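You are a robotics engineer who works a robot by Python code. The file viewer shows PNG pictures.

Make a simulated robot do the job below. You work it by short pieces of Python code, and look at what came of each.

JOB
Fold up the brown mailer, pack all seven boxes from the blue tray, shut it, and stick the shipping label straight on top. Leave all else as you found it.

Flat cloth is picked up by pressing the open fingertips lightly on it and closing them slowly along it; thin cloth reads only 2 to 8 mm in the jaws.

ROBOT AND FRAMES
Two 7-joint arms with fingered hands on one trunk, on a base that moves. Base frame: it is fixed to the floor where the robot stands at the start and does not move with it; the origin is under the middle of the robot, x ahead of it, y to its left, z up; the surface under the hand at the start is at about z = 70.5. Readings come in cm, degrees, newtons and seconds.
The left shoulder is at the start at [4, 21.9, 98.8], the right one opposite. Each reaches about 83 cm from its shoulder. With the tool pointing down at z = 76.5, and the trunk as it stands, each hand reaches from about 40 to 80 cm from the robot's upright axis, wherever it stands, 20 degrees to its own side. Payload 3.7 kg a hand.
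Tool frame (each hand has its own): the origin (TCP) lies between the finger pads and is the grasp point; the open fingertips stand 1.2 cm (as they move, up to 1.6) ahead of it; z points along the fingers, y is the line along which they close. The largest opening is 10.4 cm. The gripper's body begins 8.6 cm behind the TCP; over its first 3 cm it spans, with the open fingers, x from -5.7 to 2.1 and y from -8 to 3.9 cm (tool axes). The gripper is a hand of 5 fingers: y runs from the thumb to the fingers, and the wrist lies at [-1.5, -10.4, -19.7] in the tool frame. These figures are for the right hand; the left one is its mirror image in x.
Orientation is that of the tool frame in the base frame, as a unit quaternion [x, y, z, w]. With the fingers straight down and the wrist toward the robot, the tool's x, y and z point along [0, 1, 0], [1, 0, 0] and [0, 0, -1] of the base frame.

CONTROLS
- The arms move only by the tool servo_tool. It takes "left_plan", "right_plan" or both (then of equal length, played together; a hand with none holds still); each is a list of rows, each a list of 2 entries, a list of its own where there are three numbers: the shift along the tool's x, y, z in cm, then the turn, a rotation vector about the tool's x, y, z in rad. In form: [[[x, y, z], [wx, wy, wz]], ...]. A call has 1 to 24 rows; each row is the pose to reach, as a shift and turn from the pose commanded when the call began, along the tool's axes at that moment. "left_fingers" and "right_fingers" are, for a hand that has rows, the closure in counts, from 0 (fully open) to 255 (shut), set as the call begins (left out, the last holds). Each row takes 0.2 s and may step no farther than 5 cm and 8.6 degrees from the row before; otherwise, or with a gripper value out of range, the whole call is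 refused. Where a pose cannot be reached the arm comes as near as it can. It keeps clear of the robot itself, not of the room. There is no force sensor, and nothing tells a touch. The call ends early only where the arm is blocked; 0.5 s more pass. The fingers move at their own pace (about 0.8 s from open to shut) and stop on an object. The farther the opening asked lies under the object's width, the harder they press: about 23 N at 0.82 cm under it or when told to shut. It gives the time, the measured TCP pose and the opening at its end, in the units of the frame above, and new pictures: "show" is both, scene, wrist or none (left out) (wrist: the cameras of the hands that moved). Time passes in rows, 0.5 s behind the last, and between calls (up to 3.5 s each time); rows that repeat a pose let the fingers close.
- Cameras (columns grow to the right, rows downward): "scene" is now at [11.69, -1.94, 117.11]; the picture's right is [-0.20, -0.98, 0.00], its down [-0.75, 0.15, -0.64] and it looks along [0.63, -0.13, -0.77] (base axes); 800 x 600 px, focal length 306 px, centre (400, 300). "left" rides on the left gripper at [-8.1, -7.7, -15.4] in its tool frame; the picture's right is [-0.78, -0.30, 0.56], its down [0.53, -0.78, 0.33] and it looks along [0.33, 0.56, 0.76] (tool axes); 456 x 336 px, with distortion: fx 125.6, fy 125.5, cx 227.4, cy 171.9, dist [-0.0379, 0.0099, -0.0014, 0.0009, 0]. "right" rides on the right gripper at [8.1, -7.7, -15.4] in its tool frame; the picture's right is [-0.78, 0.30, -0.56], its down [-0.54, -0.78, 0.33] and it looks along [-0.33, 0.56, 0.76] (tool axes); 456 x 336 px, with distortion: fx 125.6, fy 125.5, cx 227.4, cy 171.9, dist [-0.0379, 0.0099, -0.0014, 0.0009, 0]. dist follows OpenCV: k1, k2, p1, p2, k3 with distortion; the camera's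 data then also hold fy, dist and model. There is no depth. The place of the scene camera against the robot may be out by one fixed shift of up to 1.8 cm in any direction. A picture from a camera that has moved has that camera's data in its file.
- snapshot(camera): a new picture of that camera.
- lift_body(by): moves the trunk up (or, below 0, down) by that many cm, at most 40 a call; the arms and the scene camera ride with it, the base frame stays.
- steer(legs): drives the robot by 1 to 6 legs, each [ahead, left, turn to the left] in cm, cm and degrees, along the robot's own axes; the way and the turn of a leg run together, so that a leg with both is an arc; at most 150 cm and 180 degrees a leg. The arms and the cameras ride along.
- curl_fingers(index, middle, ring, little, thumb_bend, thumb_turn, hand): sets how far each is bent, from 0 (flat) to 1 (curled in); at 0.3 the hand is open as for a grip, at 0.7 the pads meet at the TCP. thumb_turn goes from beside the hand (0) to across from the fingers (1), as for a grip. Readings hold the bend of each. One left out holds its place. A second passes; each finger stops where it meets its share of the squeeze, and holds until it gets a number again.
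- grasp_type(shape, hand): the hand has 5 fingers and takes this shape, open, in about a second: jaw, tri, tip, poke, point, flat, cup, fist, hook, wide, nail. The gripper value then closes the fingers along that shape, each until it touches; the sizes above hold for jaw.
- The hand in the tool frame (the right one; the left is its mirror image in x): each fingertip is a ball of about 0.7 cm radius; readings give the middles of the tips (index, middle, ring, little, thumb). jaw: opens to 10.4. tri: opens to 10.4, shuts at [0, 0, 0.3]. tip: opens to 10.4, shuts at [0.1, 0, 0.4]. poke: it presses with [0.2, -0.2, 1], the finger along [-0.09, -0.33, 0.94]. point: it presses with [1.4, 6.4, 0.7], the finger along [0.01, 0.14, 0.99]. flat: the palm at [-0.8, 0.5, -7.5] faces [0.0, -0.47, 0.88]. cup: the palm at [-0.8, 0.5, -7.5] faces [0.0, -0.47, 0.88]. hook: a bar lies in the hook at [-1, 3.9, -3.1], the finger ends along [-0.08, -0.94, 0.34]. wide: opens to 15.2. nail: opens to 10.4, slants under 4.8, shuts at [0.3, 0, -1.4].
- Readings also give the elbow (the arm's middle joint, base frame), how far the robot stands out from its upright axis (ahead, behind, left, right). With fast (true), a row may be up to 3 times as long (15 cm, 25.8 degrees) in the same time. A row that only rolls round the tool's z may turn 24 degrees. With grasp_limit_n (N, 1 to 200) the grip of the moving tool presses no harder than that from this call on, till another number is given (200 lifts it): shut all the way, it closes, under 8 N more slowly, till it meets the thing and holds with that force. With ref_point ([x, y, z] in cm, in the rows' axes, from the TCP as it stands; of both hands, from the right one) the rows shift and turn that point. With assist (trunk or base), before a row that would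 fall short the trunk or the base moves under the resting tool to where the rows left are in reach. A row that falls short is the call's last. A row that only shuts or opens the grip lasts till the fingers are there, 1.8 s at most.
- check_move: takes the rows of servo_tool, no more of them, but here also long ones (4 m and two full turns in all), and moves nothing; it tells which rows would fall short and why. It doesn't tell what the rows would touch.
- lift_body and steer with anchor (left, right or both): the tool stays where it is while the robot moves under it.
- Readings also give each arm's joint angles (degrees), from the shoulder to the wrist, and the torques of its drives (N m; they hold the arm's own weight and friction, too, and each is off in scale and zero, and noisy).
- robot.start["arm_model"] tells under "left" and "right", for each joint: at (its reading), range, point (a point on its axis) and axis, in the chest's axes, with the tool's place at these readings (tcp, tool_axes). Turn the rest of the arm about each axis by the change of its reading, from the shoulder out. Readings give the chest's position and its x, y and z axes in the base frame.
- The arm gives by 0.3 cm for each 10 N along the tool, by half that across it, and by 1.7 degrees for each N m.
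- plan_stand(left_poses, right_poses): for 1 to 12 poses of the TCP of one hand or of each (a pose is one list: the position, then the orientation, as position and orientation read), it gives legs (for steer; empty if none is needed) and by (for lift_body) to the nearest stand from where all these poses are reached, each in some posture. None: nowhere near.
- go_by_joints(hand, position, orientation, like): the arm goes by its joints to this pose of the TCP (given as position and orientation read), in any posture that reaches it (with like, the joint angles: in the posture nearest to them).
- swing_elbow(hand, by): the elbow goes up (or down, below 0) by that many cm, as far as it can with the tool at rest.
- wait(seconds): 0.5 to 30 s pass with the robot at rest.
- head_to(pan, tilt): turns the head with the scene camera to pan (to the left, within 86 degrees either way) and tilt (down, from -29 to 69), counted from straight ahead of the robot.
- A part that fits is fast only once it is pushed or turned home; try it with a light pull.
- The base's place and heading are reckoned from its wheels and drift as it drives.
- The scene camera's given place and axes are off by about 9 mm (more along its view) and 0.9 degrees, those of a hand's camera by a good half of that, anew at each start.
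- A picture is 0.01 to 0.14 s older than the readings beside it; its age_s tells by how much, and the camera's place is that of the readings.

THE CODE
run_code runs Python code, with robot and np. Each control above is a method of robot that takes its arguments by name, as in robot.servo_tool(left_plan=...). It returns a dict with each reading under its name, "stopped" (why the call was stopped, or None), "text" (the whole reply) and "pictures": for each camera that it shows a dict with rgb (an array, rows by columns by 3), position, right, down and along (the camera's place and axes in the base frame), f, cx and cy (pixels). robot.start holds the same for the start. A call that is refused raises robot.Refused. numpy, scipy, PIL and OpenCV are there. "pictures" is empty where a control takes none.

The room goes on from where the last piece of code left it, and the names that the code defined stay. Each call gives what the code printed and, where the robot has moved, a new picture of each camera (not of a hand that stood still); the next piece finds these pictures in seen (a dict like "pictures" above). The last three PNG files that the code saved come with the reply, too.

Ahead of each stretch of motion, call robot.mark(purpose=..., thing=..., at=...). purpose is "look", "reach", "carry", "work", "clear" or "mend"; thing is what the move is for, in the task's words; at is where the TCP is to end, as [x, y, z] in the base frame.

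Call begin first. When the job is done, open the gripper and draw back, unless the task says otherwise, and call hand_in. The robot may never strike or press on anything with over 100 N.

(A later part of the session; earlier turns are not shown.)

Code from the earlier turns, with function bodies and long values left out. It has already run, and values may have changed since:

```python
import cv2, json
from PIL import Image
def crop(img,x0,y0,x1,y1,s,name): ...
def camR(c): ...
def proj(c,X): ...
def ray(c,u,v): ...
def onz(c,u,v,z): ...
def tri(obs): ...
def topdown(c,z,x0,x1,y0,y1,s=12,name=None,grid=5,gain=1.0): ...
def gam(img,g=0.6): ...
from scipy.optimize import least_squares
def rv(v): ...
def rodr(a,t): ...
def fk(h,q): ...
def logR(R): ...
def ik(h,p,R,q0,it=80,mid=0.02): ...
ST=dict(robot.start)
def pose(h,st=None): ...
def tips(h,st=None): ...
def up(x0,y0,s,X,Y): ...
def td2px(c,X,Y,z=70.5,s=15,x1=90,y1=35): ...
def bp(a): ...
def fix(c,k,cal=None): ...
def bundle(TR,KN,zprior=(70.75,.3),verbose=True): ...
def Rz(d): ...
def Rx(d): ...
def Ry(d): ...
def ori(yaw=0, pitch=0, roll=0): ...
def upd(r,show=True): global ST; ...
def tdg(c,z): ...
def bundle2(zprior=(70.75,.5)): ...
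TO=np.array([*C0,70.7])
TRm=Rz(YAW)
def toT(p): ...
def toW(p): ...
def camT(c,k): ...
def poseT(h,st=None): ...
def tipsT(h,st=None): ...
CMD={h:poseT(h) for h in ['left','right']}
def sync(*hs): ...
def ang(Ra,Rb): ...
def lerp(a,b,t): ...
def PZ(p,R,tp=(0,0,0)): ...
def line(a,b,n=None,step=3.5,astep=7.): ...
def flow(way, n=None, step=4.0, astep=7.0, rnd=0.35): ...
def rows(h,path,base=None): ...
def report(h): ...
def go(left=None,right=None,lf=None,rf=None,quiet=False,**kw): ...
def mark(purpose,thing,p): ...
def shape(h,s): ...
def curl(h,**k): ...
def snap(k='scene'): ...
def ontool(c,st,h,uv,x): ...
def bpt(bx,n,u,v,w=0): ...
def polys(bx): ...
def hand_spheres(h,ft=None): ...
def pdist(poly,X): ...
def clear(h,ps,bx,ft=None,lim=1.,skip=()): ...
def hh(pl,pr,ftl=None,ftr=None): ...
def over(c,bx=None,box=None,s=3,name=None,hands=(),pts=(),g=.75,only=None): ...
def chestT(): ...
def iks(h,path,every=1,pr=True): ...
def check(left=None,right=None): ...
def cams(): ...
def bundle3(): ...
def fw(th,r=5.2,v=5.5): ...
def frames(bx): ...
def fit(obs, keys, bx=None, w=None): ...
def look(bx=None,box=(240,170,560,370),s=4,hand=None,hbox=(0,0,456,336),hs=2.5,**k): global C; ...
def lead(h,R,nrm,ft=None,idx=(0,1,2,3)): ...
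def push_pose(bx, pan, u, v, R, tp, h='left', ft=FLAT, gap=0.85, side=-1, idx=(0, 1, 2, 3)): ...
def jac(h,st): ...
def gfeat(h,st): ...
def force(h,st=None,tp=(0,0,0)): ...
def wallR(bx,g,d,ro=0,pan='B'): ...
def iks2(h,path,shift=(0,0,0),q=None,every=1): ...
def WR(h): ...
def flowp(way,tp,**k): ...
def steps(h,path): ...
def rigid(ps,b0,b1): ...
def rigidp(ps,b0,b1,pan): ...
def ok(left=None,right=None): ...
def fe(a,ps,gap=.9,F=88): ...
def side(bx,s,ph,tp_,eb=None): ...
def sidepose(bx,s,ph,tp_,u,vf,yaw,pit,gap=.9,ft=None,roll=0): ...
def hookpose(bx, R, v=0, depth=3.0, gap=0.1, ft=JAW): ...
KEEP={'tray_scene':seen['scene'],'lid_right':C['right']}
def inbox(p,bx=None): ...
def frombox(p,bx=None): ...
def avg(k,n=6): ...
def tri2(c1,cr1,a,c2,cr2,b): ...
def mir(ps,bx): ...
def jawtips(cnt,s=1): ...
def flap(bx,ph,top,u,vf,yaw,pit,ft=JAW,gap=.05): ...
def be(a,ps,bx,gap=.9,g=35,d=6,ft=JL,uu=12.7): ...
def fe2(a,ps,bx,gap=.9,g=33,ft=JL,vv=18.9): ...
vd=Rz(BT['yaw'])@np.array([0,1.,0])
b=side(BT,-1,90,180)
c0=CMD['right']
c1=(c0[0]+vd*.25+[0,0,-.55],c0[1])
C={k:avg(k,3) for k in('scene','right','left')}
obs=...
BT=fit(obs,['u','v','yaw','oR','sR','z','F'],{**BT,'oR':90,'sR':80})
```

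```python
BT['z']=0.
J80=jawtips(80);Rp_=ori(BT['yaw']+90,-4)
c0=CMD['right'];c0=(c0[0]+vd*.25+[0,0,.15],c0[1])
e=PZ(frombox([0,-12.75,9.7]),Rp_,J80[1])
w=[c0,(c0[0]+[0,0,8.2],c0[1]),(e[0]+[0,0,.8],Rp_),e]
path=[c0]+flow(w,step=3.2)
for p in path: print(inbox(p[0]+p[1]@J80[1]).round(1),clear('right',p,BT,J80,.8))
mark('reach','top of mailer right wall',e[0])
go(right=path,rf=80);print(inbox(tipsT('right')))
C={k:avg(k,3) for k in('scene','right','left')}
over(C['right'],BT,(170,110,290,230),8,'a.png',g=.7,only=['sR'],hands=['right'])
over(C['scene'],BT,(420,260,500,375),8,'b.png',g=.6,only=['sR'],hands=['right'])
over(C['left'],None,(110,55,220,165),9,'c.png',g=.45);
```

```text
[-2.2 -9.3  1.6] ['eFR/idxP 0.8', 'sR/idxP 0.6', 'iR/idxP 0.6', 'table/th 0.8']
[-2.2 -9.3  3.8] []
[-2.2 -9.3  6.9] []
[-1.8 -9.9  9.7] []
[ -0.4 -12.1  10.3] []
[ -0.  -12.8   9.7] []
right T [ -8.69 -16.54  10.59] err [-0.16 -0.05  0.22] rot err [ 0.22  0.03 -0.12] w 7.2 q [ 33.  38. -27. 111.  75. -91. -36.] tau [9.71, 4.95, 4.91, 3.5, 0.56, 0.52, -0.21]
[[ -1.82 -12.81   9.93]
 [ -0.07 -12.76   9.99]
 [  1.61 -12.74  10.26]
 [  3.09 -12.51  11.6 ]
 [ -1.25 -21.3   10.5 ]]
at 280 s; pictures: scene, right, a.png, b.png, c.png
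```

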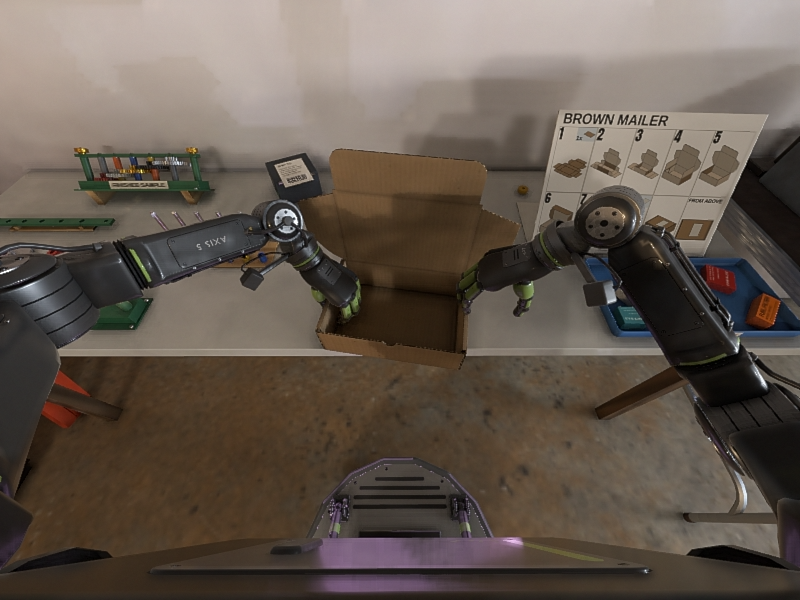

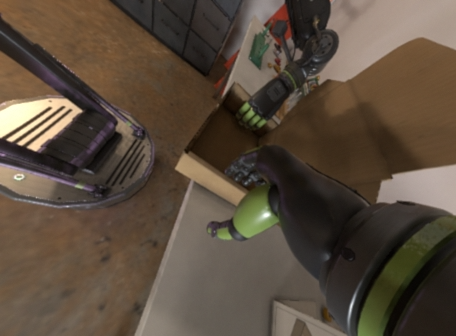

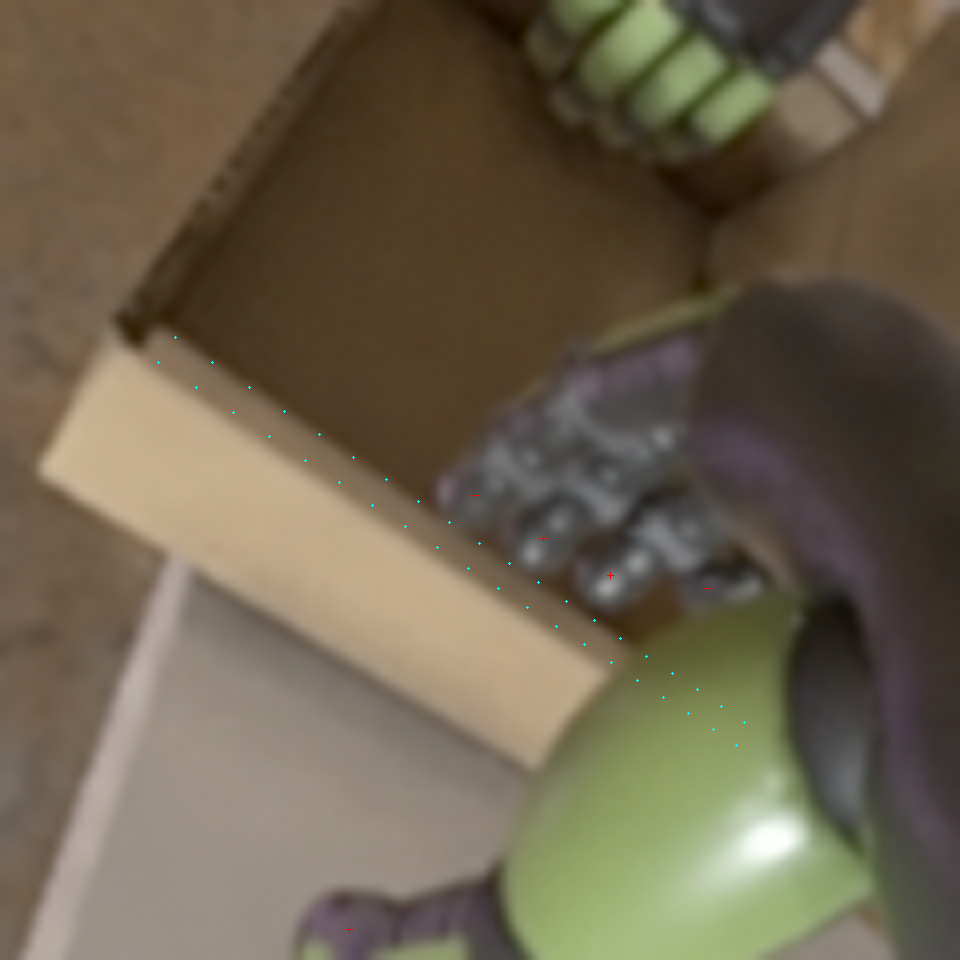

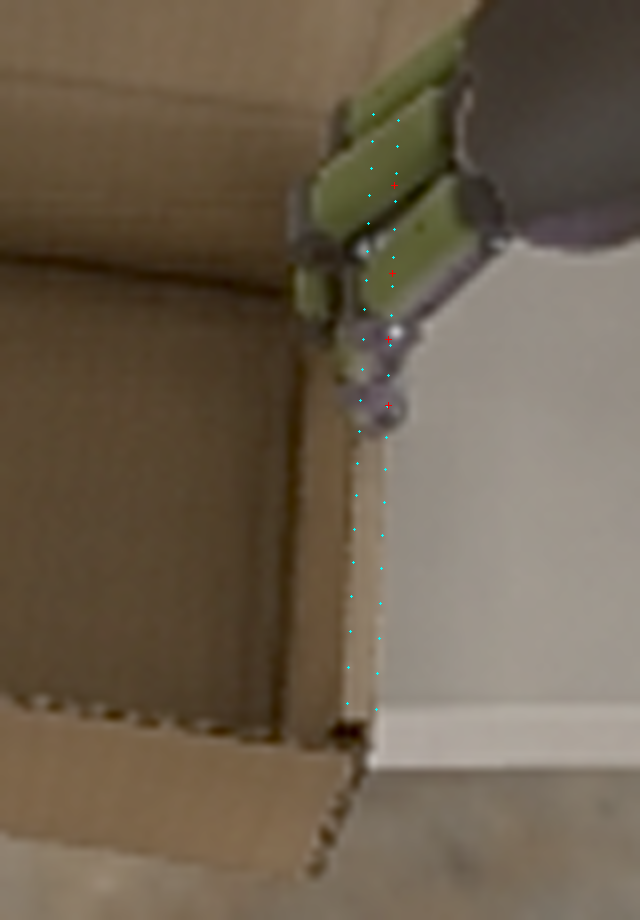

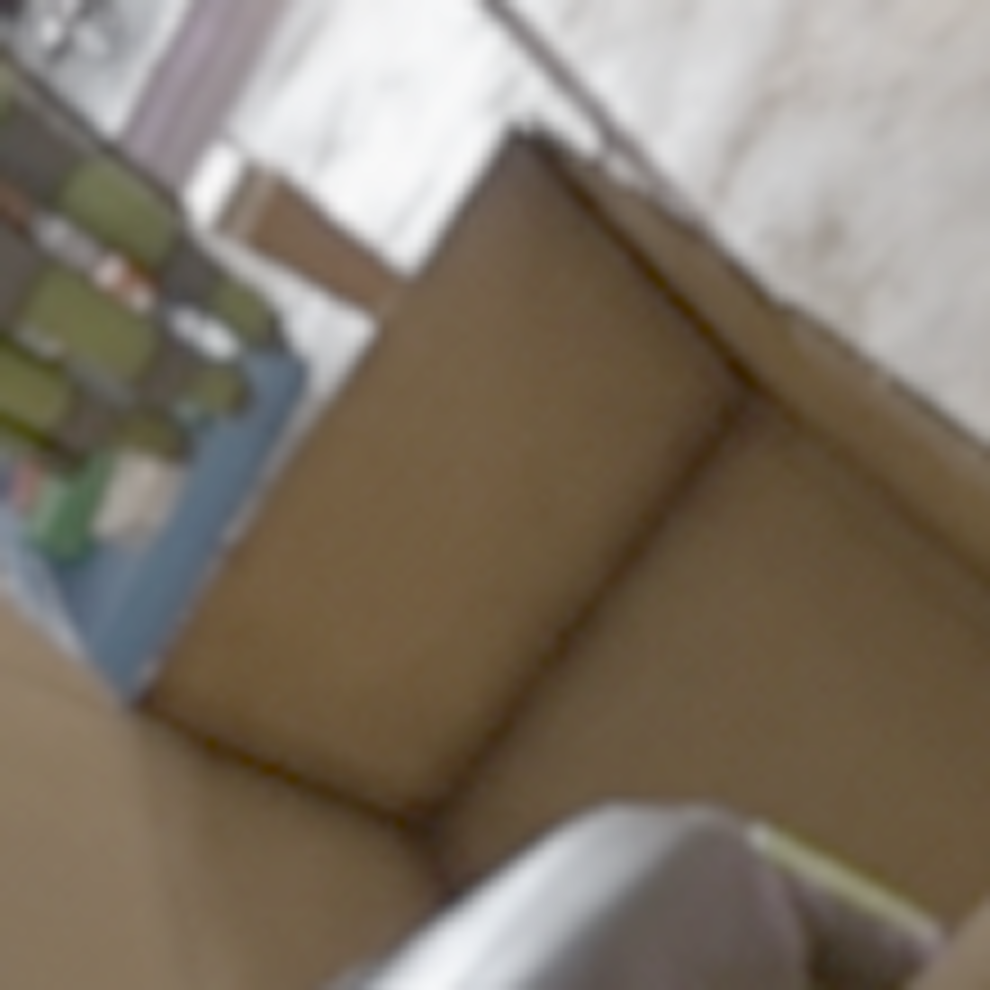

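```python
before={k:C[k] for k in C}
e1=PZ(frombox([0,-12.75,8.7]),Rp_,J80[1]);e3=PZ(frombox([0,-12.75,6.5]),Rp_,J80[1])
mark('work','top of mailer right wall',e3[0])
r=go(right=[e1]+line(e1,e3,3));print(inbox(tipsT('right')),force('right'),'click' in r['text'].lower())
C={k:avg(k,3) for k in('scene','right','left')}
over(C['right'],BT,(170,110,290,230),8,'a.png',g=.7,only=['sR'],hands=['right'])
Image.fromarray(np.hstack([over(c['scene'],None,(440,290,480,375),10,g=.6) for c in(before,C)])).save('b.png')
Image.fromarray(np.hstack([over(c['left'],None,(135,60,200,150),9,g=.45) for c in(before,C)])).save('c.png')
```

```text
right T [ -8.52 -16.09   8.87] err [0.   0.41 1.7 ] rot err [ 2.59 -1.24  0.03] w 6.98 q [ 30.  39. -27. 110.  74. -87. -40.] tau [-0.53, 7.75, -2.42, -2.15, -2.23, -2.01, -0.41]
[[ -1.7  -12.39   8.37]
 [ -0.02 -12.56   8.64]
 [  1.69 -12.25   8.78]
 [  3.15 -12.08  10.14]
 [ -1.15 -20.82   8.59]] [ -0.44  -3.11 -30.91] False
at 281 s; pictures: scene, right, a.png, b.png, c.png
```

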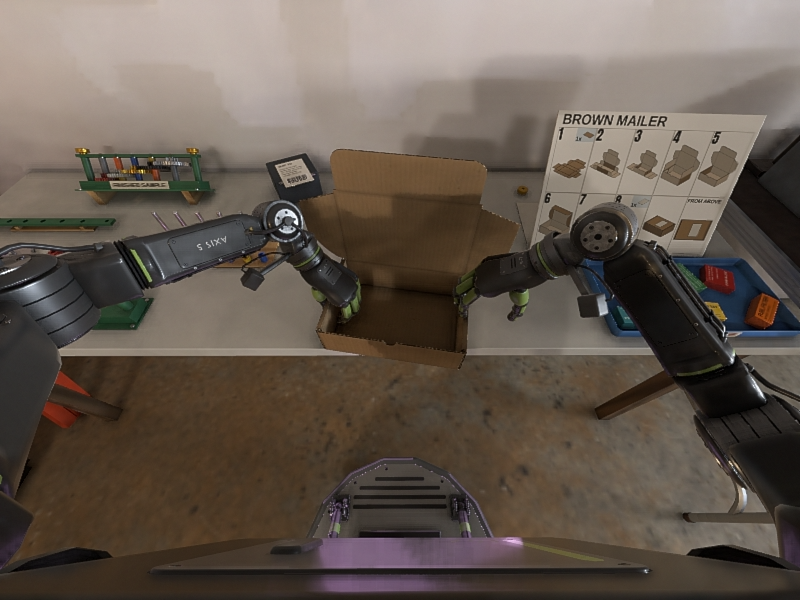

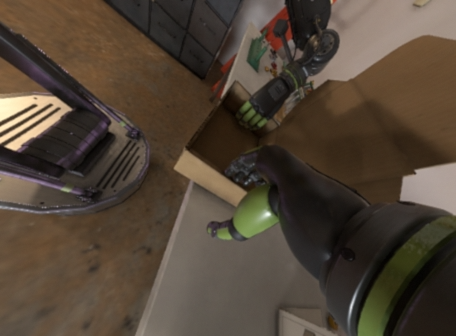

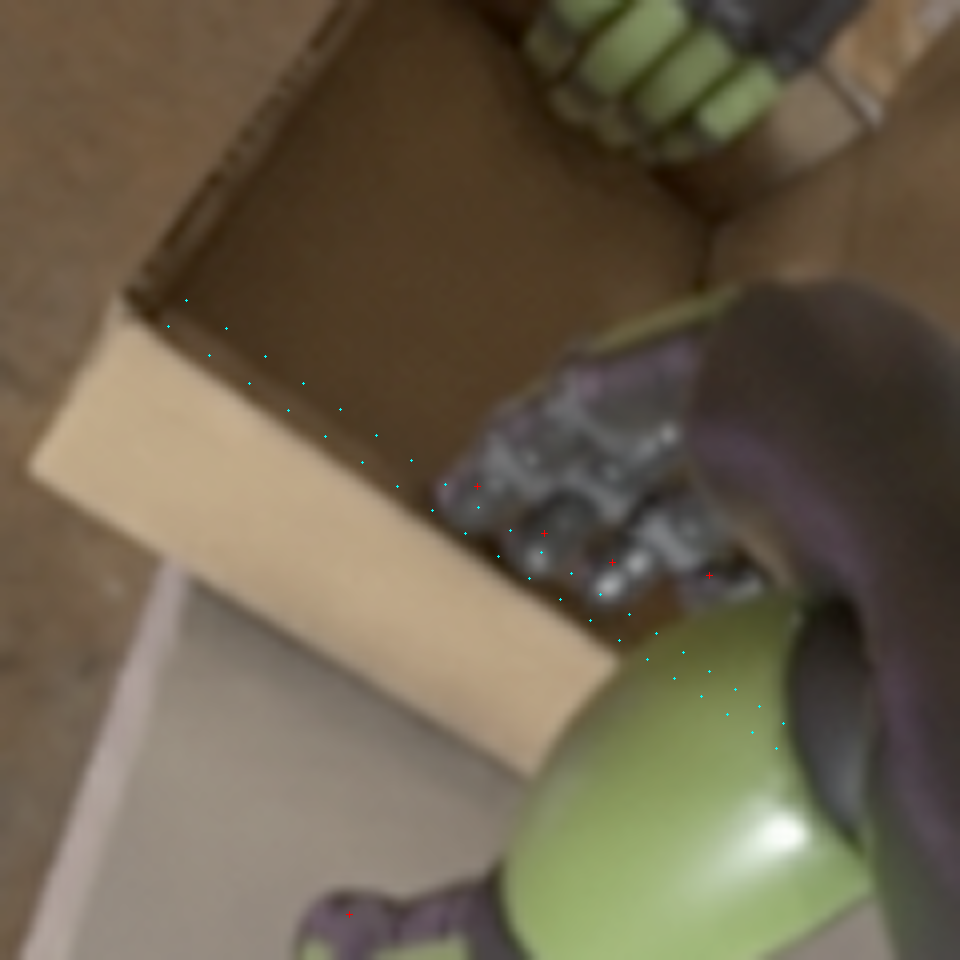

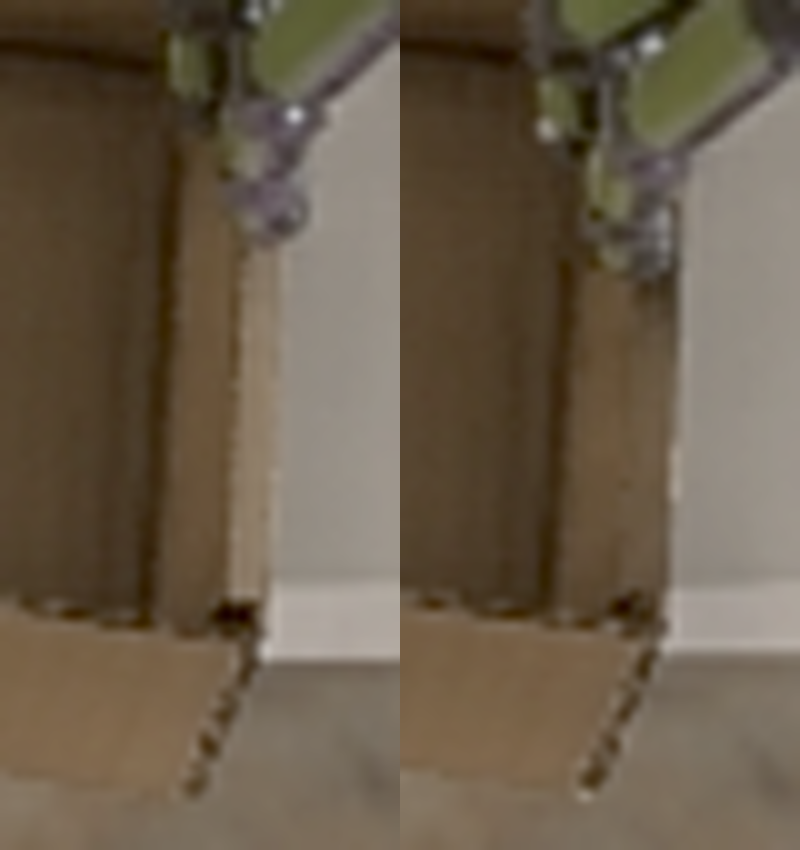

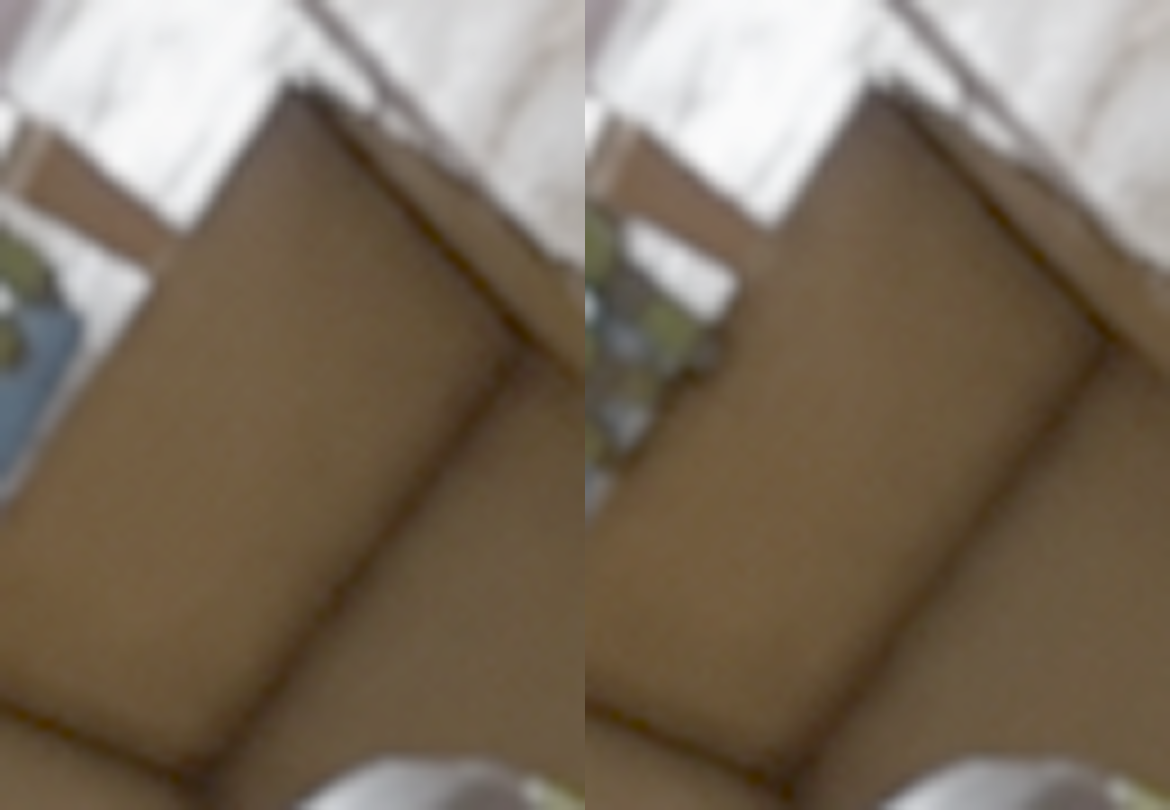

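```python
BT.update(sR=95,iR=85,oR=90,eFR=90,eBR=90)
cs=KEEP['tray_scene2'];cn=avg('scene',4)
over(cs,None,(605,258,745,340),9,'a.png',g=.7)
over(cn,None,(690,255,800,340),10,'b.png',g=.7)
over(C['right'],None,(0,0,456,336),2,'c.png',g=.7);
```

```text
at 281 s; pictures: a.png, b.png, c.png
```

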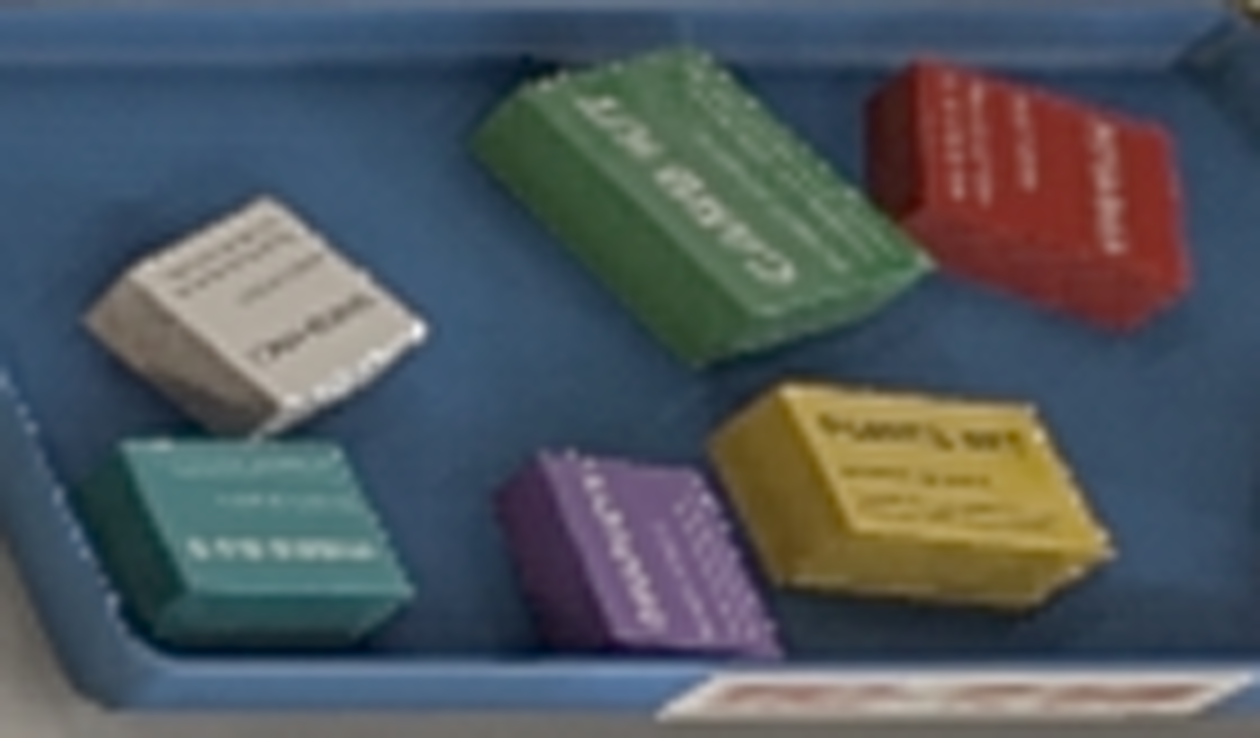

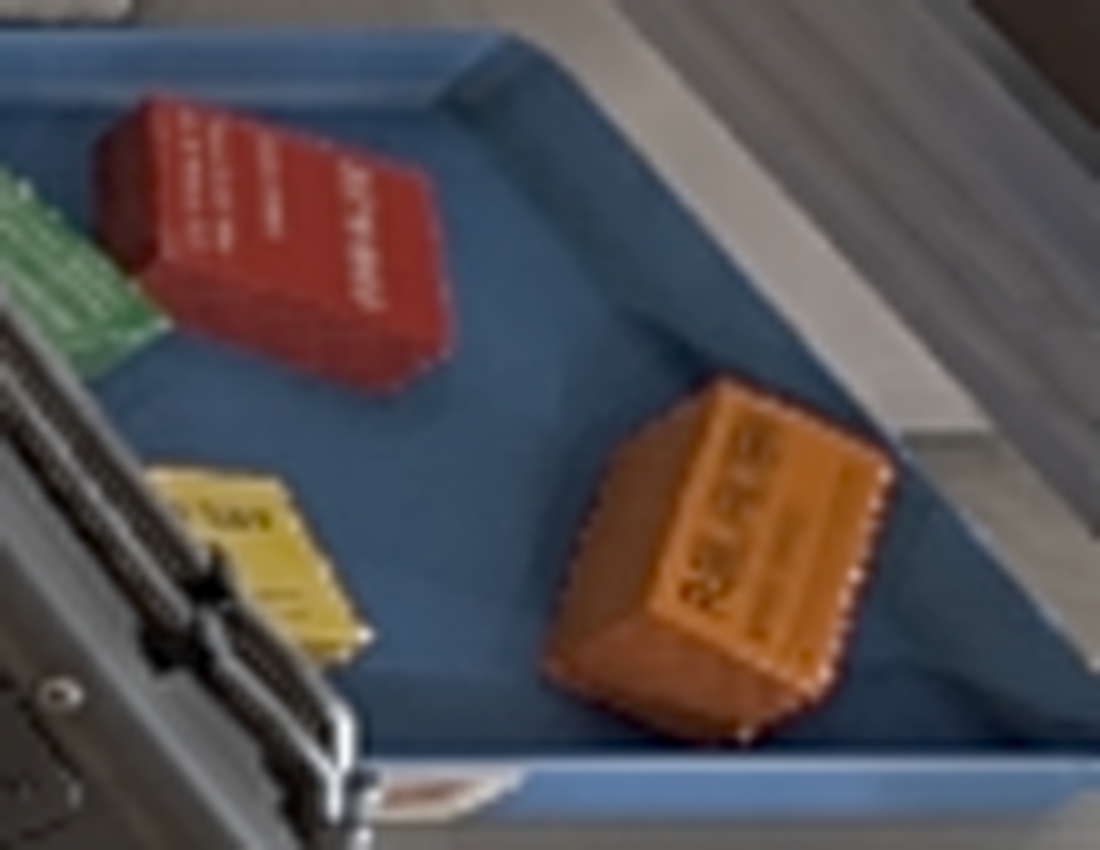

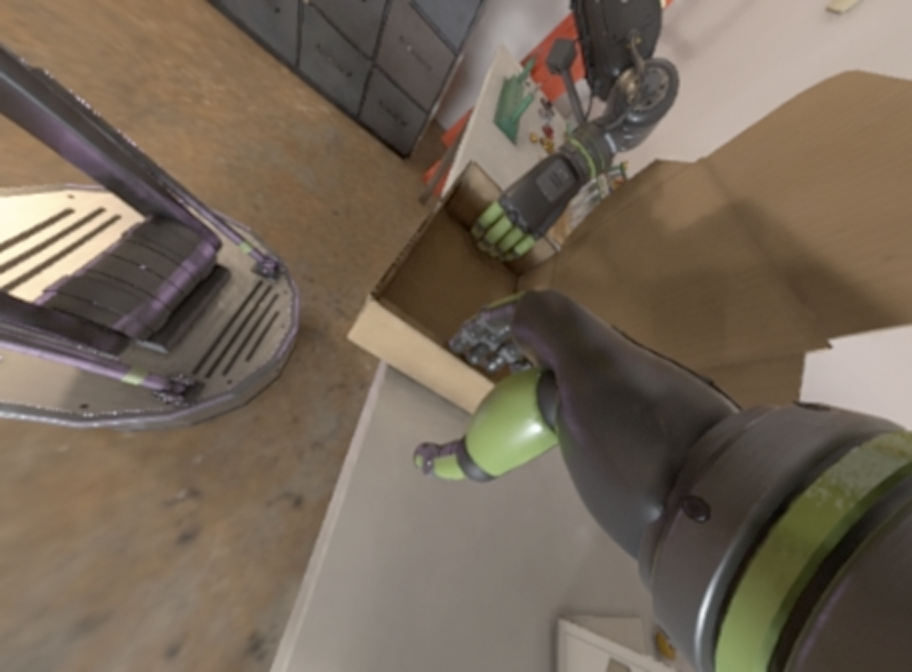

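```python
ZF=0.05
def cub(b,sx,sy,t): return np.array([b['u'],b['v'],b.get('z',ZF)+t*b['H']])+Rz(b['yaw'])@[sx*b['L']/2,sy*b['W']/2,0]
def fitcub(obs,b0,keys=('u','v','yaw','L','W','H'),prior=.02):
    x0=np.array([b0[k] for k in keys],float)
    def res(x):
        b={**b0,**dict(zip(keys,x))};r=[]
        for c,cr,L in obs:
            for sx,sy,t,X,Y in L: r+=list(proj(c,cub(b,sx,sy,t))[0]-up(*cr,X,Y))
        return np.r_[r,(x-x0)*prior]
    s=least_squares(res,x0,loss='soft_l1');return {**b0,**{k:round(float(v),2) for k,v in zip(keys,s.x)}},round(float(np.sqrt(np.mean(s.fun**2))),2)
def drawcub(c,bs,box,s,name,g=.7,hands=()):
    o=over(c,None,box,s,g=g,hands=hands)
    for b in bs:
        E=[((a,b_,t),(a2,b2,t2)) for a in(-1,1) for b_ in(-1,1) for t in(0,1) for a2,b2,t2 in[(1,b_,t),(a,1,t),(a,b_,1)] if (a2,b2,t2)!=(a,b_,t)]
        for p,q in E:
            for z in (proj(c,np.linspace(cub(b,*p),cub(b,*q),9))-box[:2]+.5)*s-.5:
                if np.abs(z).max()<5000: cv2.circle(o,(int(round(z[0])),int(round(z[1]))),1,(255,255,0),-1)
    if name: Image.fromarray(o).save(name)
    return o
cr1=(605,258,9);cr2=(690,255,10)
OB={'white':[(cs,cr1,[(1,-1,1,268,197),(1,1,1,133,272),(-1,-1,1,430,328),(-1,1,1,282,410),(1,1,0,85,322),(-1,1,0,235,448)])],
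'teal':[(cs,cr1,[(1,1,1,120,440),(1,-1,1,335,443),(-1,-1,1,413,596),(-1,1,1,185,597),(1,1,0,75,492),(-1,1,0,138,642),(-1,-1,0,352,645)])],
'green':[(cs,cr1,[(1,1,1,528,85),(1,-1,1,690,48),(-1,-1,1,935,264),(-1,1,1,765,322),(1,1,0,470,143),(-1,1,0,697,367)])],
'red':[(cs,cr1,[(1,1,1,918,60),(1,-1,1,1165,127),(-1,-1,1,1192,283),(-1,1,1,925,207),(1,1,0,865,108),(-1,-1,0,1125,333)]),(cn,cr2,[(1,1,1,148,92),(1,-1,1,428,175),(-1,-1,1,455,350),(-1,1,1,157,260),(1,1,0,92,150),(-1,-1,0,385,395)])],
'yellow':[(cs,cr1,[(1,1,1,780,383),(1,-1,1,1035,405),(-1,-1,1,1115,550),(-1,1,1,850,532),(1,1,0,710,440),(-1,1,0,775,583),(-1,-1,0,1030,605)])],
'purple':[(cs,cr1,[(1,1,1,542,450),(1,-1,1,695,467),(-1,-1,1,785,660),(-1,1,1,612,645),(1,1,0,495,500)])],
'orange':[(cn,cr2,[(1,1,1,722,375),(1,-1,1,895,460),(-1,-1,1,820,698),(-1,1,1,650,605),(-1,1,0,540,665),(1,1,0,620,445)])]}
IT={}
for k,o in OB.items():
    c,cr,L=o[0];m=np.mean([onz(c,*up(*cr,X,Y),2.5) for _,_,t,X,Y in L if t],0)
    IT[k],e=fitcub(o,dict(u=m[0],v=m[1],yaw=0,L=5,W=5,H=2.5),prior=.003);print(k,IT[k],e)
drawcub(cs,IT.values(),(605,258,745,340),9,'a.png');drawcub(KEEP['tray_right'],IT.values(),(235,245,325,336),10,'b.png')
cr=(570,245,5.5)
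print('bottom',[onz(cs,*up(*cr,*p),-.2).round(1) for p in[(67,118),(250,503)]],[onz(cn,*up(*cr2,1040,812),-.2).round(1)])
for z in(2,2.5,3):print(z,[onz(cs,*up(*cr,*p),z).round(1) for p in[(98,74),(283,475)]],[onz(cn,*up(*cr2,*p),z).round(1) for p in[(520,35),(1095,668),(900,762)]])
```

```text
white {'u': 1.68, 'v': -51.61, 'yaw': 27.58, 'L': 4.45, 'W': 5.07, 'H': 1.89} 0.21
teal {'u': -4.69, 'v': -48.37, 'yaw': -1.23, 'L': 4.13, 'W': 4.95, 'H': 2.06} 0.25
green {'u': 5.38, 'v': -64.32, 'yaw': 16.77, 'L': 7.55, 'W': 5.19, 'H': 2.14} 0.21
red {'u': 5.88, 'v': -73.0, 'yaw': -26.95, 'L': 5.53, 'W': 5.56, 'H': 1.79} 0.32
yellow {'u': -3.41, 'v': -64.56, 'yaw': -6.72, 'L': 4.01, 'W': 5.63, 'H': 2.29} 0.24
purple {'u': -5.44, 'v': -57.3, 'yaw': -8.6, 'L': 5.12, 'W': 3.43, 'H': 1.73} 0.38
orange {'u': -3.12, 'v': -77.03, 'yaw': -43.76, 'L': 8.08, 'W': 3.04, 'H': 2.39} 0.21
bottom [array([ 10.7, -44. ,  -0.2]), array([ -8.3, -44.4,  -0.2])] [array([ -8.3, -81.6,  -0.2])]
2 [array([ 11.3, -44.4,   2. ]), array([ -8.3, -44.3,   2. ])] [array([ 11.4, -81.5,   2. ]), array([ -6.2, -82. ,   2. ]), array([ -8.4, -76.4,   2. ])]
2.5 [array([ 10.8, -44. ,   2.5]), array([ -8.6, -43.9,   2.5])] [array([ 10.9, -80.7,   2.5]), array([ -6.5, -81.2,   2.5]), array([ -8.7, -75.7,   2.5])]
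3 [array([ 10.4, -43.6,   3. ]), array([ -8.9, -43.5,   3. ])] [array([ 10.4, -79.9,   3. ]), array([ -6.8, -80.5,   3. ]), array([ -9., -75.,   3.])]
at 281 s; pictures: a.png, b.png
```

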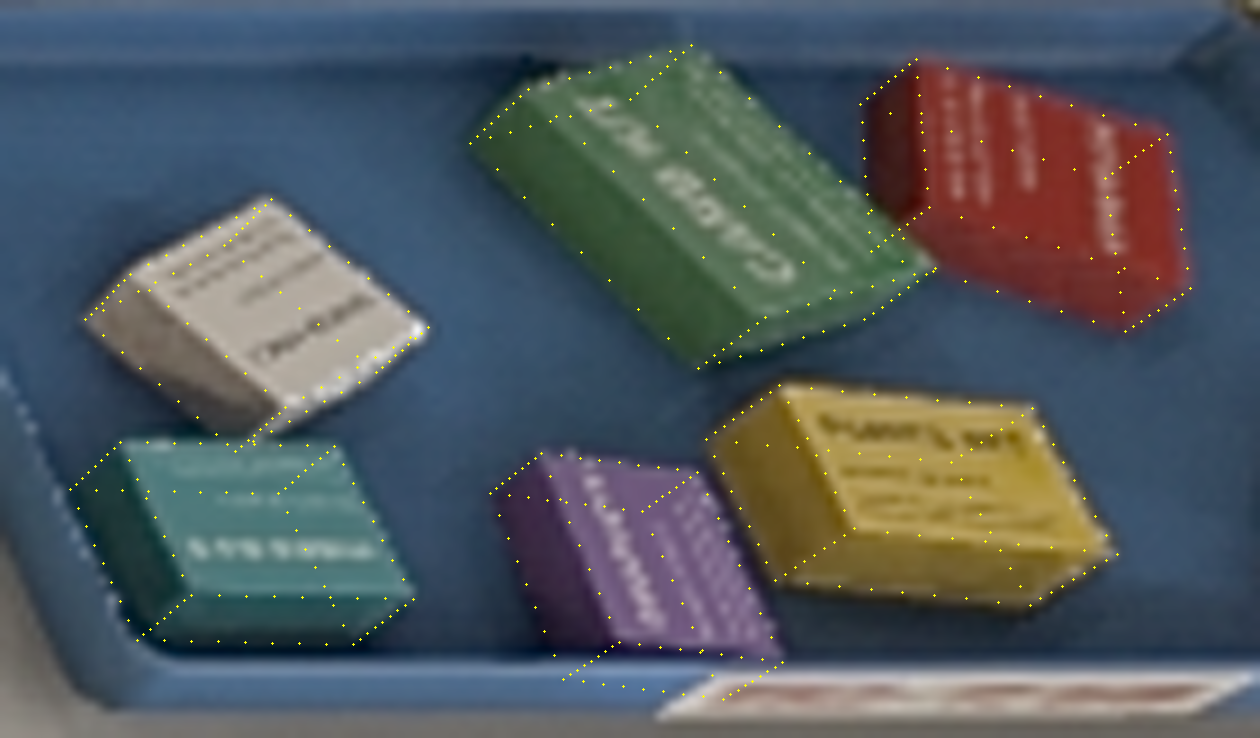

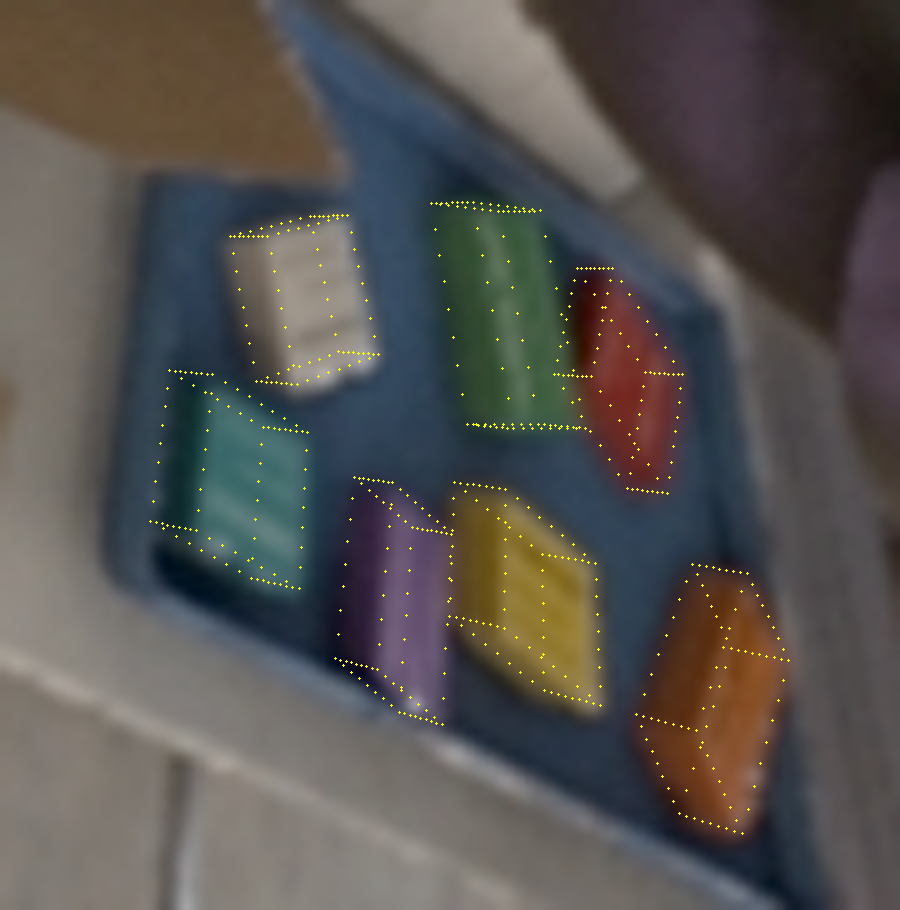

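```python
SH=np.array([4.,-24.,0])
BM={**BT,'u':1.25,'v':-24,'yaw':0}
GY={'purple':90,'red':0,'green':-90,'yellow':0,'orange':90,'white':0,'teal':90}
PL={'purple':(-4.5,-2.05,90,None),'red':(1.4,8.0,0,None),'green':(1.4,.7,0,None),'yellow':(1.4,-6.6,0,None),'orange':(1.4,.7,0,'green'),'white':(1.4,8,0,'red'),'teal':(1.4,-6.6,0,'yellow')}
XO=.7
def gpose(k,z=1.45,b=None):
    b=b or IT[k];R=ori(b['yaw']+GY[k],0);return PZ([b['u'],b['v'],z],R,[-XO,0,0])
def ppose(k,bm,z=1.5):
    u,v,yw,on=PL[k];R=ori(bm['yaw']+yw,0);return PZ(frombox([u,v,z+(IT[on]['H'] if on else 0)],bm),R,[-XO,0,0])
q=None
for k in GY:
    g=gpose(k);p=ppose(k,BM);print(k)
    q=iks2('right',[(g[0]+[0,0,12],g[1]),g],shift=SH,q=q if q is not None else None)
    pa=line((g[0]+[0,0,12],g[1]),(p[0]+[0,0,12],p[1]),6)+[p]
    q=iks2('right',pa,shift=SH,q=q,every=5)
```

```text
purple
0 e0.0 m37(j6) [ 33.  71. -32. 100. 108. -78. -63.] elbow [-34. -76.  31.] wrist [ -6. -68.  33.]
1 e0.0 m47(j6) [ 24.  65. -36.  92. 102. -68. -74.] elbow [-34. -74.  26.] wrist [ -6. -68.  21.]
0 e0.0 m39(j4) [ 41.  68. -40. 105. 105. -75. -56.] elbow [-32. -75.  30.] wrist [ -6. -63.  33.]
5 e0.0 m41(j4) [ 64.  33. -67. 103.  87. -69. -27.] elbow [-17. -62.  28.] wrist [ -2. -36.  33.]
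6 e0.0 m50(j4) [ 53.  31. -72.  94.  80. -59. -37.] elbow [-19. -61.  22.] wrist [ -2. -36.  21.]
red
0 e0.0 m49(j6) [ 50.  72. -51.  93.  51. -66.  50.] elbow [-32. -76.  33.] wrist [ -4. -69.  33.]
1 e0.0 m60(j4) [ 40.  66. -56.  84.  42. -51.  56.] elbow [-32. -74.  29.] wrist [ -4. -69.  21.]
0 e0.0 m39(j4) [ 56.  68. -59. 105.  47. -72.  61.] elbow [-30. -75.  32.] wrist [ -5. -60.  33.]
5 e0.0 m26(j2) [ 84.   3. -94.  91.  47. -86.  92.] elbow [-10. -46.  36.] wrist [ -8. -17.  33.]
6 e0.0 m25(j2) [ 60.   2. -87.  83.  24. -83.  84.] elbow [-14. -45.  23.] wrist [ -8. -17.  21.]
green
0 e0.0 m18(j6) [ 84.  56. -93.  94.  52. -97. 112.] elbow [-22. -71.  37.] wrist [  2. -55.  33.]
1 e0.0 m26(j6) [ 61.  50. -80.  85.  38. -89. 113.] elbow [-23. -69.  29.] wrist [  2. -55.  21.]
0 e0.0 m18(j6) [ 85.  52. -95. 102.  51. -97. 112.] elbow [-21. -70.  37.] wrist [ -1. -49.  33.]
5 e0.0 m32(j6) [ 86.  16. -96. 103.  47. -83.  92.] elbow [-11. -53.  37.] wrist [ -8. -24.  33.]
6 e0.0 m33(j6) [ 59.  15. -85.  94.  23. -82.  82.] elbow [-15. -52.  23.] wrist [ -8. -24.  21.]
yellow
0 e0.0 m24(j4) [ 52.  89. -64. 120.  55. -54.  51.] elbow [-39. -78.  38.] wrist [-14. -64.  33.]
1 e0.0 m33(j4) [ 33.  80. -63. 111.  35. -42.  62.] elbow [-37. -77.  33.] wrist [-14. -64.  21.]
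0 e0.0 m20(j4) [ 46.  79. -54. 124.  50. -64.  56.] elbow [-36. -77.  35.] wrist [-13. -59.  33.]
5 e0.0 m31(j6) [ 80.  30. -89. 111.  43. -84.  84.] elbow [-14. -60.  34.] wrist [ -8. -31.  33.]
6 e0.0 m36(j6) [ 55.  27. -81. 103.  23. -79.  77.] elbow [-18. -59.  23.] wrist [ -8. -31.  21.]
orange
0 e0.0 m42(j5) [ 43.  85. -50.  75. 122. -65. -67.] elbow [-38. -78.  37.] wrist [-10. -85.  33.]
1 e0.0 m44(j6) [ 12.  62.  -7.  65.  98. -71. -73.] elbow [-37. -74.  25.] wrist [-10. -85.  21.]
0 e0.0 m47(j4) [  5.  75.  -1.  97.  96. -65. -35.] elbow [-39. -77.  31.] wrist [-10. -75.  34.]
5 e0.0 m30(j6) [ 87.  17. -94. 104.  49. -85.  91.] elbow [-11. -53.  38.] wrist [ -8. -24.  35.]
6 e0.0 m32(j6) [ 64.  16. -88.  97.  28. -83.  84.] elbow [-14. -53.  25.] wrist [ -8. -24.  23.]
white
0 e0.0 m31(j4) [ 61.  70. -67. 113.  69. -54.  18.] elbow [-30. -75.  34.] wrist [ -7. -57.  33.]
1 e0.0 m40(j4) [ 43.  63. -65. 104.  56. -42.  17.] elbow [-30. -74.  28.] wrist [ -7. -57.  21.]
0 e0.0 m27(j4) [ 56.  59. -59. 117.  56. -66.  33.] elbow [-27. -72.  30.] wrist [ -7. -50.  33.]
5 e0.0 m26(j2) [ 87.   3. -94.  92.  50. -86.  92.] elbow [-10. -46.  37.] wrist [ -8. -17.  35.]
6 e0.0 m26(j2) [ 64.   3. -89.  85.  28. -83.  86.] elbow [-13. -46.  25.] wrist [ -8. -17.  23.]
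teal
0 e0.0 m39(j4) [ 57.  66. -60. 105. 108. -71. -57.] elbow [-29. -74.  32.] wrist [ -4. -59.  33.]
1 e0.0 m48(j4) [ 38.  59. -54.  96.  99. -65. -67.] elbow [-30. -72.  26.] wrist [ -4. -59.  21.]
0 e0.0 m33(j4) [ 50.  62. -50. 111.  95. -68. -35.] elbow [-29. -73.  30.] wrist [ -5. -56.  34.]
5 e0.0 m31(j6) [ 85.  30. -91. 112.  48. -84.  85.] elbow [-14. -60.  36.] wrist [ -8. -31.  36.]
6 e0.0 m35(j6) [ 61.  28. -84. 105.  27. -80.  80.] elbow [-17. -59.  25.] wrist [ -8. -31.  24.]
at 281 s; pictures: none, as the robot has not moved
```

```python
print(TO,TRm,XO,ZF)
report('left');report('right');print(CMD)
look(BT,box=(0,0,800,600),s=1.6,hand=['left','right'],hs=2)
```

```text
[ 44.73 -14.68  70.7 ] [[ 0.99 -0.13  0.  ]
 [ 0.13  0.99  0.  ]
 [ 0.    0.    1.  ]] 0.7 0.05
left T [-3.82 13.43  1.24] err [ 0.14 -0.08  0.84] rot err [-0.53 -0.56  0.19] w 0.99 q [ 69.  35. -88.  79. -75.  68. 103.] tau [10.28, 1.63, 2.24, 2.18, -0.38, 1.1, -0.04]
right T [ -8.52 -16.09   8.87] err [0.   0.41 1.7 ] rot err [ 2.59 -1.24  0.03] w 6.98 q [ 30.  39. -27. 110.  74. -87. -40.] tau [-0.53, 7.75, -2.42, -2.15, -2.23, -2.01, -0.41]
{'left': (array([-3.96, 13.51,  0.4 ]), array([[ 0.92, -0.39,  0.03],
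       [-0.39, -0.91,  0.13],
       [-0.02, -0.14, -0.99]])), 'right': (array([ -8.53, -16.5 ,   7.17]), array([[-0.99,  0.16, -0.01],
       [ 0.16,  0.99, -0.07],
       [ 0.  , -0.07, -1.  ]]))}
at 281 s; pictures: a.png, b.png, c.png
```

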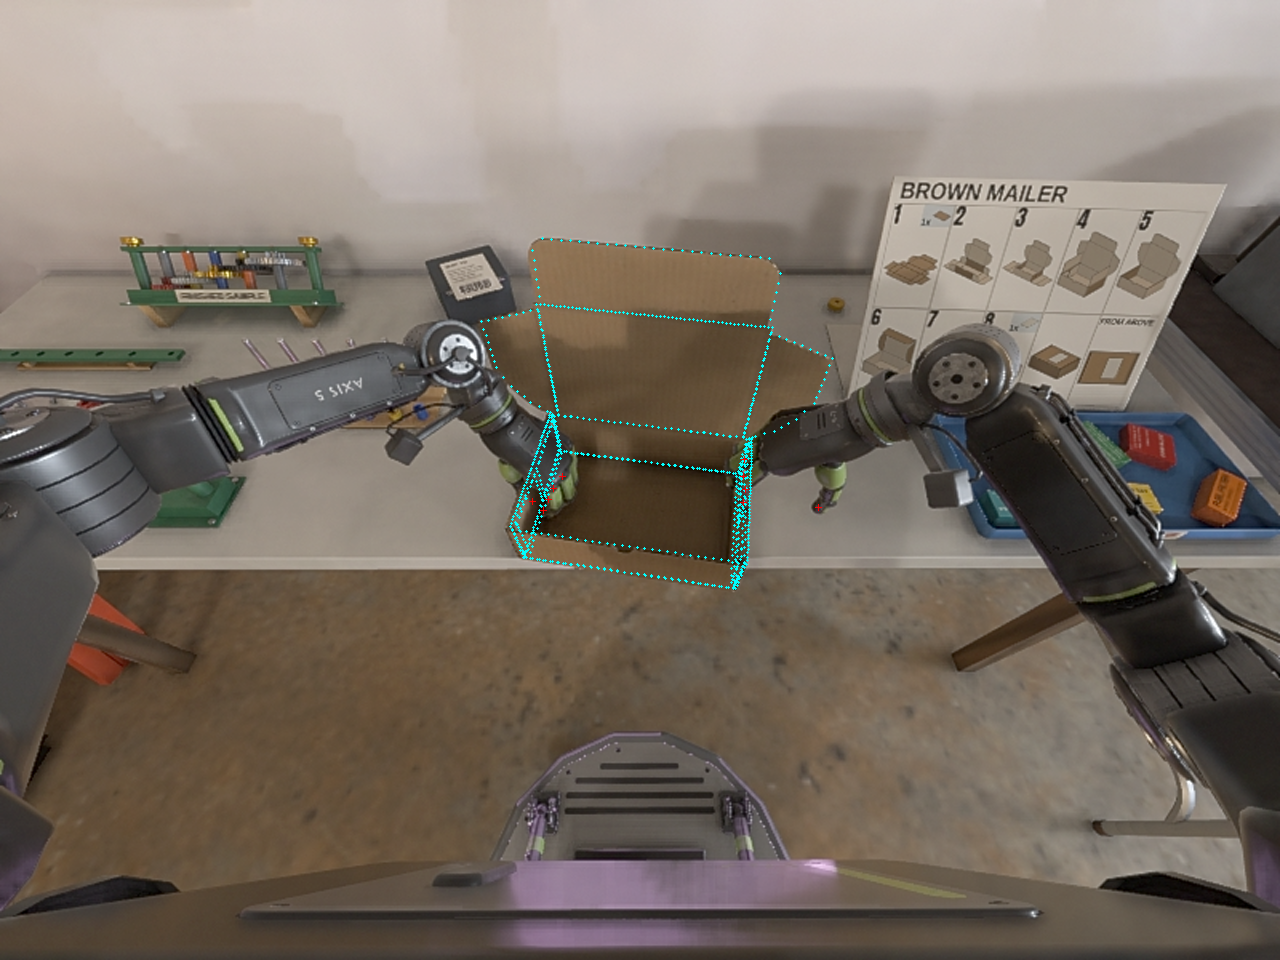

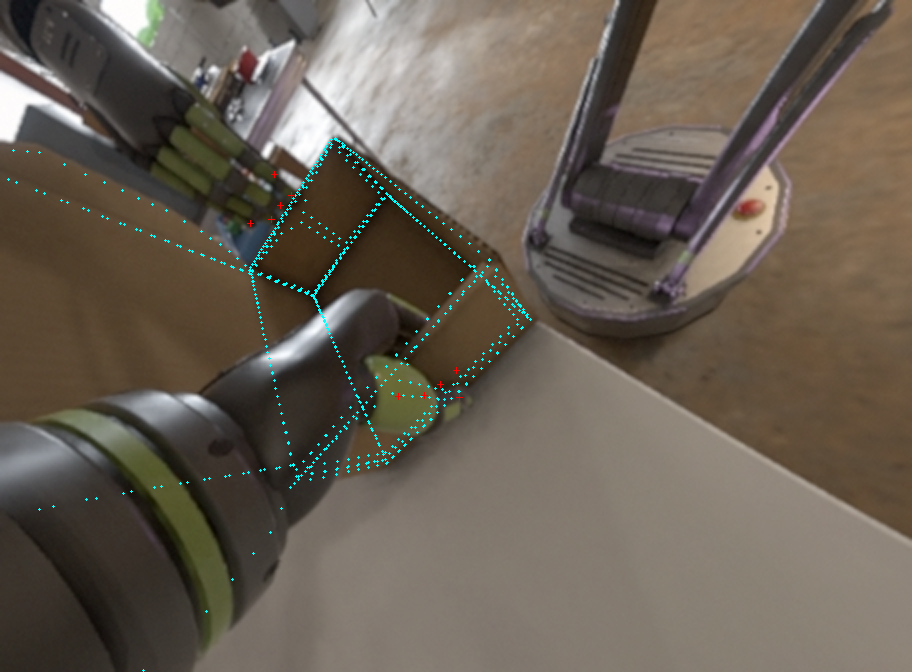

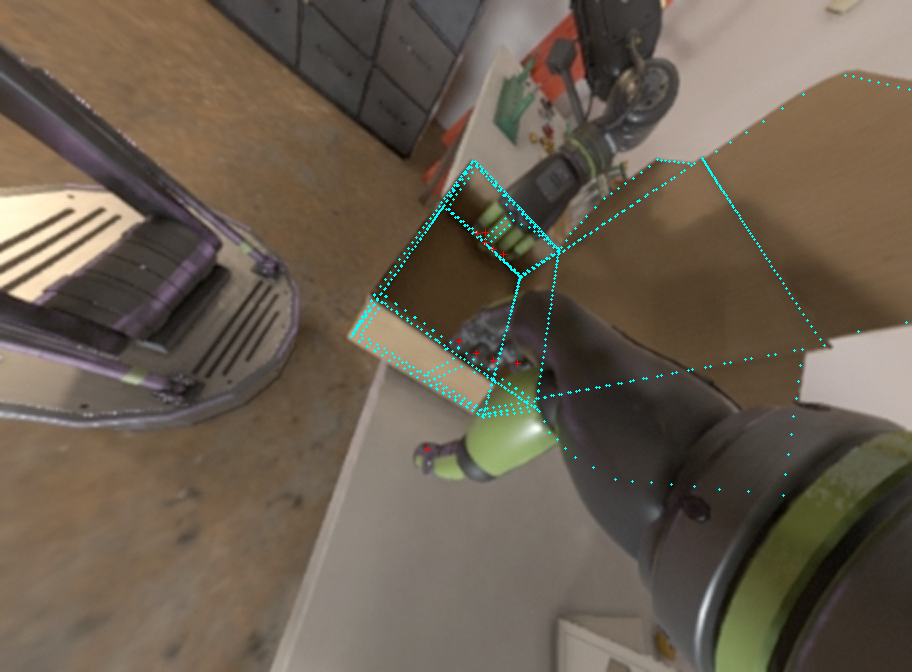

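```python
pr,Rr=CMD['right'];pl_,Rl=CMD['left']
tgtR=gpose('purple',z=14);print(tgtR)
tR=(tgtR[0]-np.array([4,-24,0]),tgtR[1]);print(tR)
RP=flow([(pr,Rr),(pr+[0,-.3,4.5],Rr),(pr+[0,-6,7],Rr),tR],step=3.5)
# left
piv=frombox([0,12.8,1.2])
Rt=Rz(9.0)
ax=Rz(BT['yaw'])@[1,0,0]
R1=Rt@Rl
print('z axis',Rl[:,2],R1[:,2], 'y',R1[:,1])
R2=rv(np.cross(R1[:,2],[R1[0,2],0,-1.]))@R1;print(R2)
p1=piv+Rt@(pl_-piv)+[0,0,.65]
LP=[(pl_,Rl),(pl_+[0,0,.3],Rl),(pl_+[0,0,.65],Rl)]+line((pl_+[0,0,.65],Rl),(p1,R1),n=6)
print(steps('left',LP),steps('right',RP),ok(LP,RP))
for p in RP: print(p[0].round(1),clear('right',p,BT,ft=jawtips(80)))
c=snap();Image.fromarray(cv2.resize(c['rgb'][100:270,510:780],None,fx=4,fy=4,interpolation=cv2.INTER_CUBIC)).save('a.png')
```

```text
(array([ -6.13, -57.2 ,  14.  ]), array([[-0.99,  0.15,  0.  ],
       [ 0.15,  0.99,  0.  ],
       [ 0.  ,  0.  , -1.  ]]))
(array([-10.13, -33.2 ,  14.  ]), array([[-0.99,  0.15,  0.  ],
       [ 0.15,  0.99,  0.  ],
       [ 0.  ,  0.  , -1.  ]]))
z axis [ 0.03  0.13 -0.99] [ 0.01  0.14 -0.99] y [-0.24 -0.96 -0.14]
[[ 0.97 -0.24  0.01]
 [-0.24 -0.97  0.  ]
 [ 0.01 -0.   -1.  ]]
(np.float64(0.35), np.float64(1.5), 9) (np.float64(3.02), np.float64(1.12), 8) True
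[ -8.5 -16.6   9.3] ['eFR/idx 0.8', 'oR/mid 0.0', 'sR/mid -0.0', 'iR/mid 0.1']
[ -8.5 -17.7  11.9] []
[ -8.5 -20.4  13.3] []
[ -8.7 -23.4  14. ] []
[ -9.1 -26.3  14.1] []
[ -9.6 -29.3  14.1] []
[ -9.9 -31.9  14. ] []
[-10.1 -33.2  14. ] []
at 281 s; pictures: scene, a.png
```

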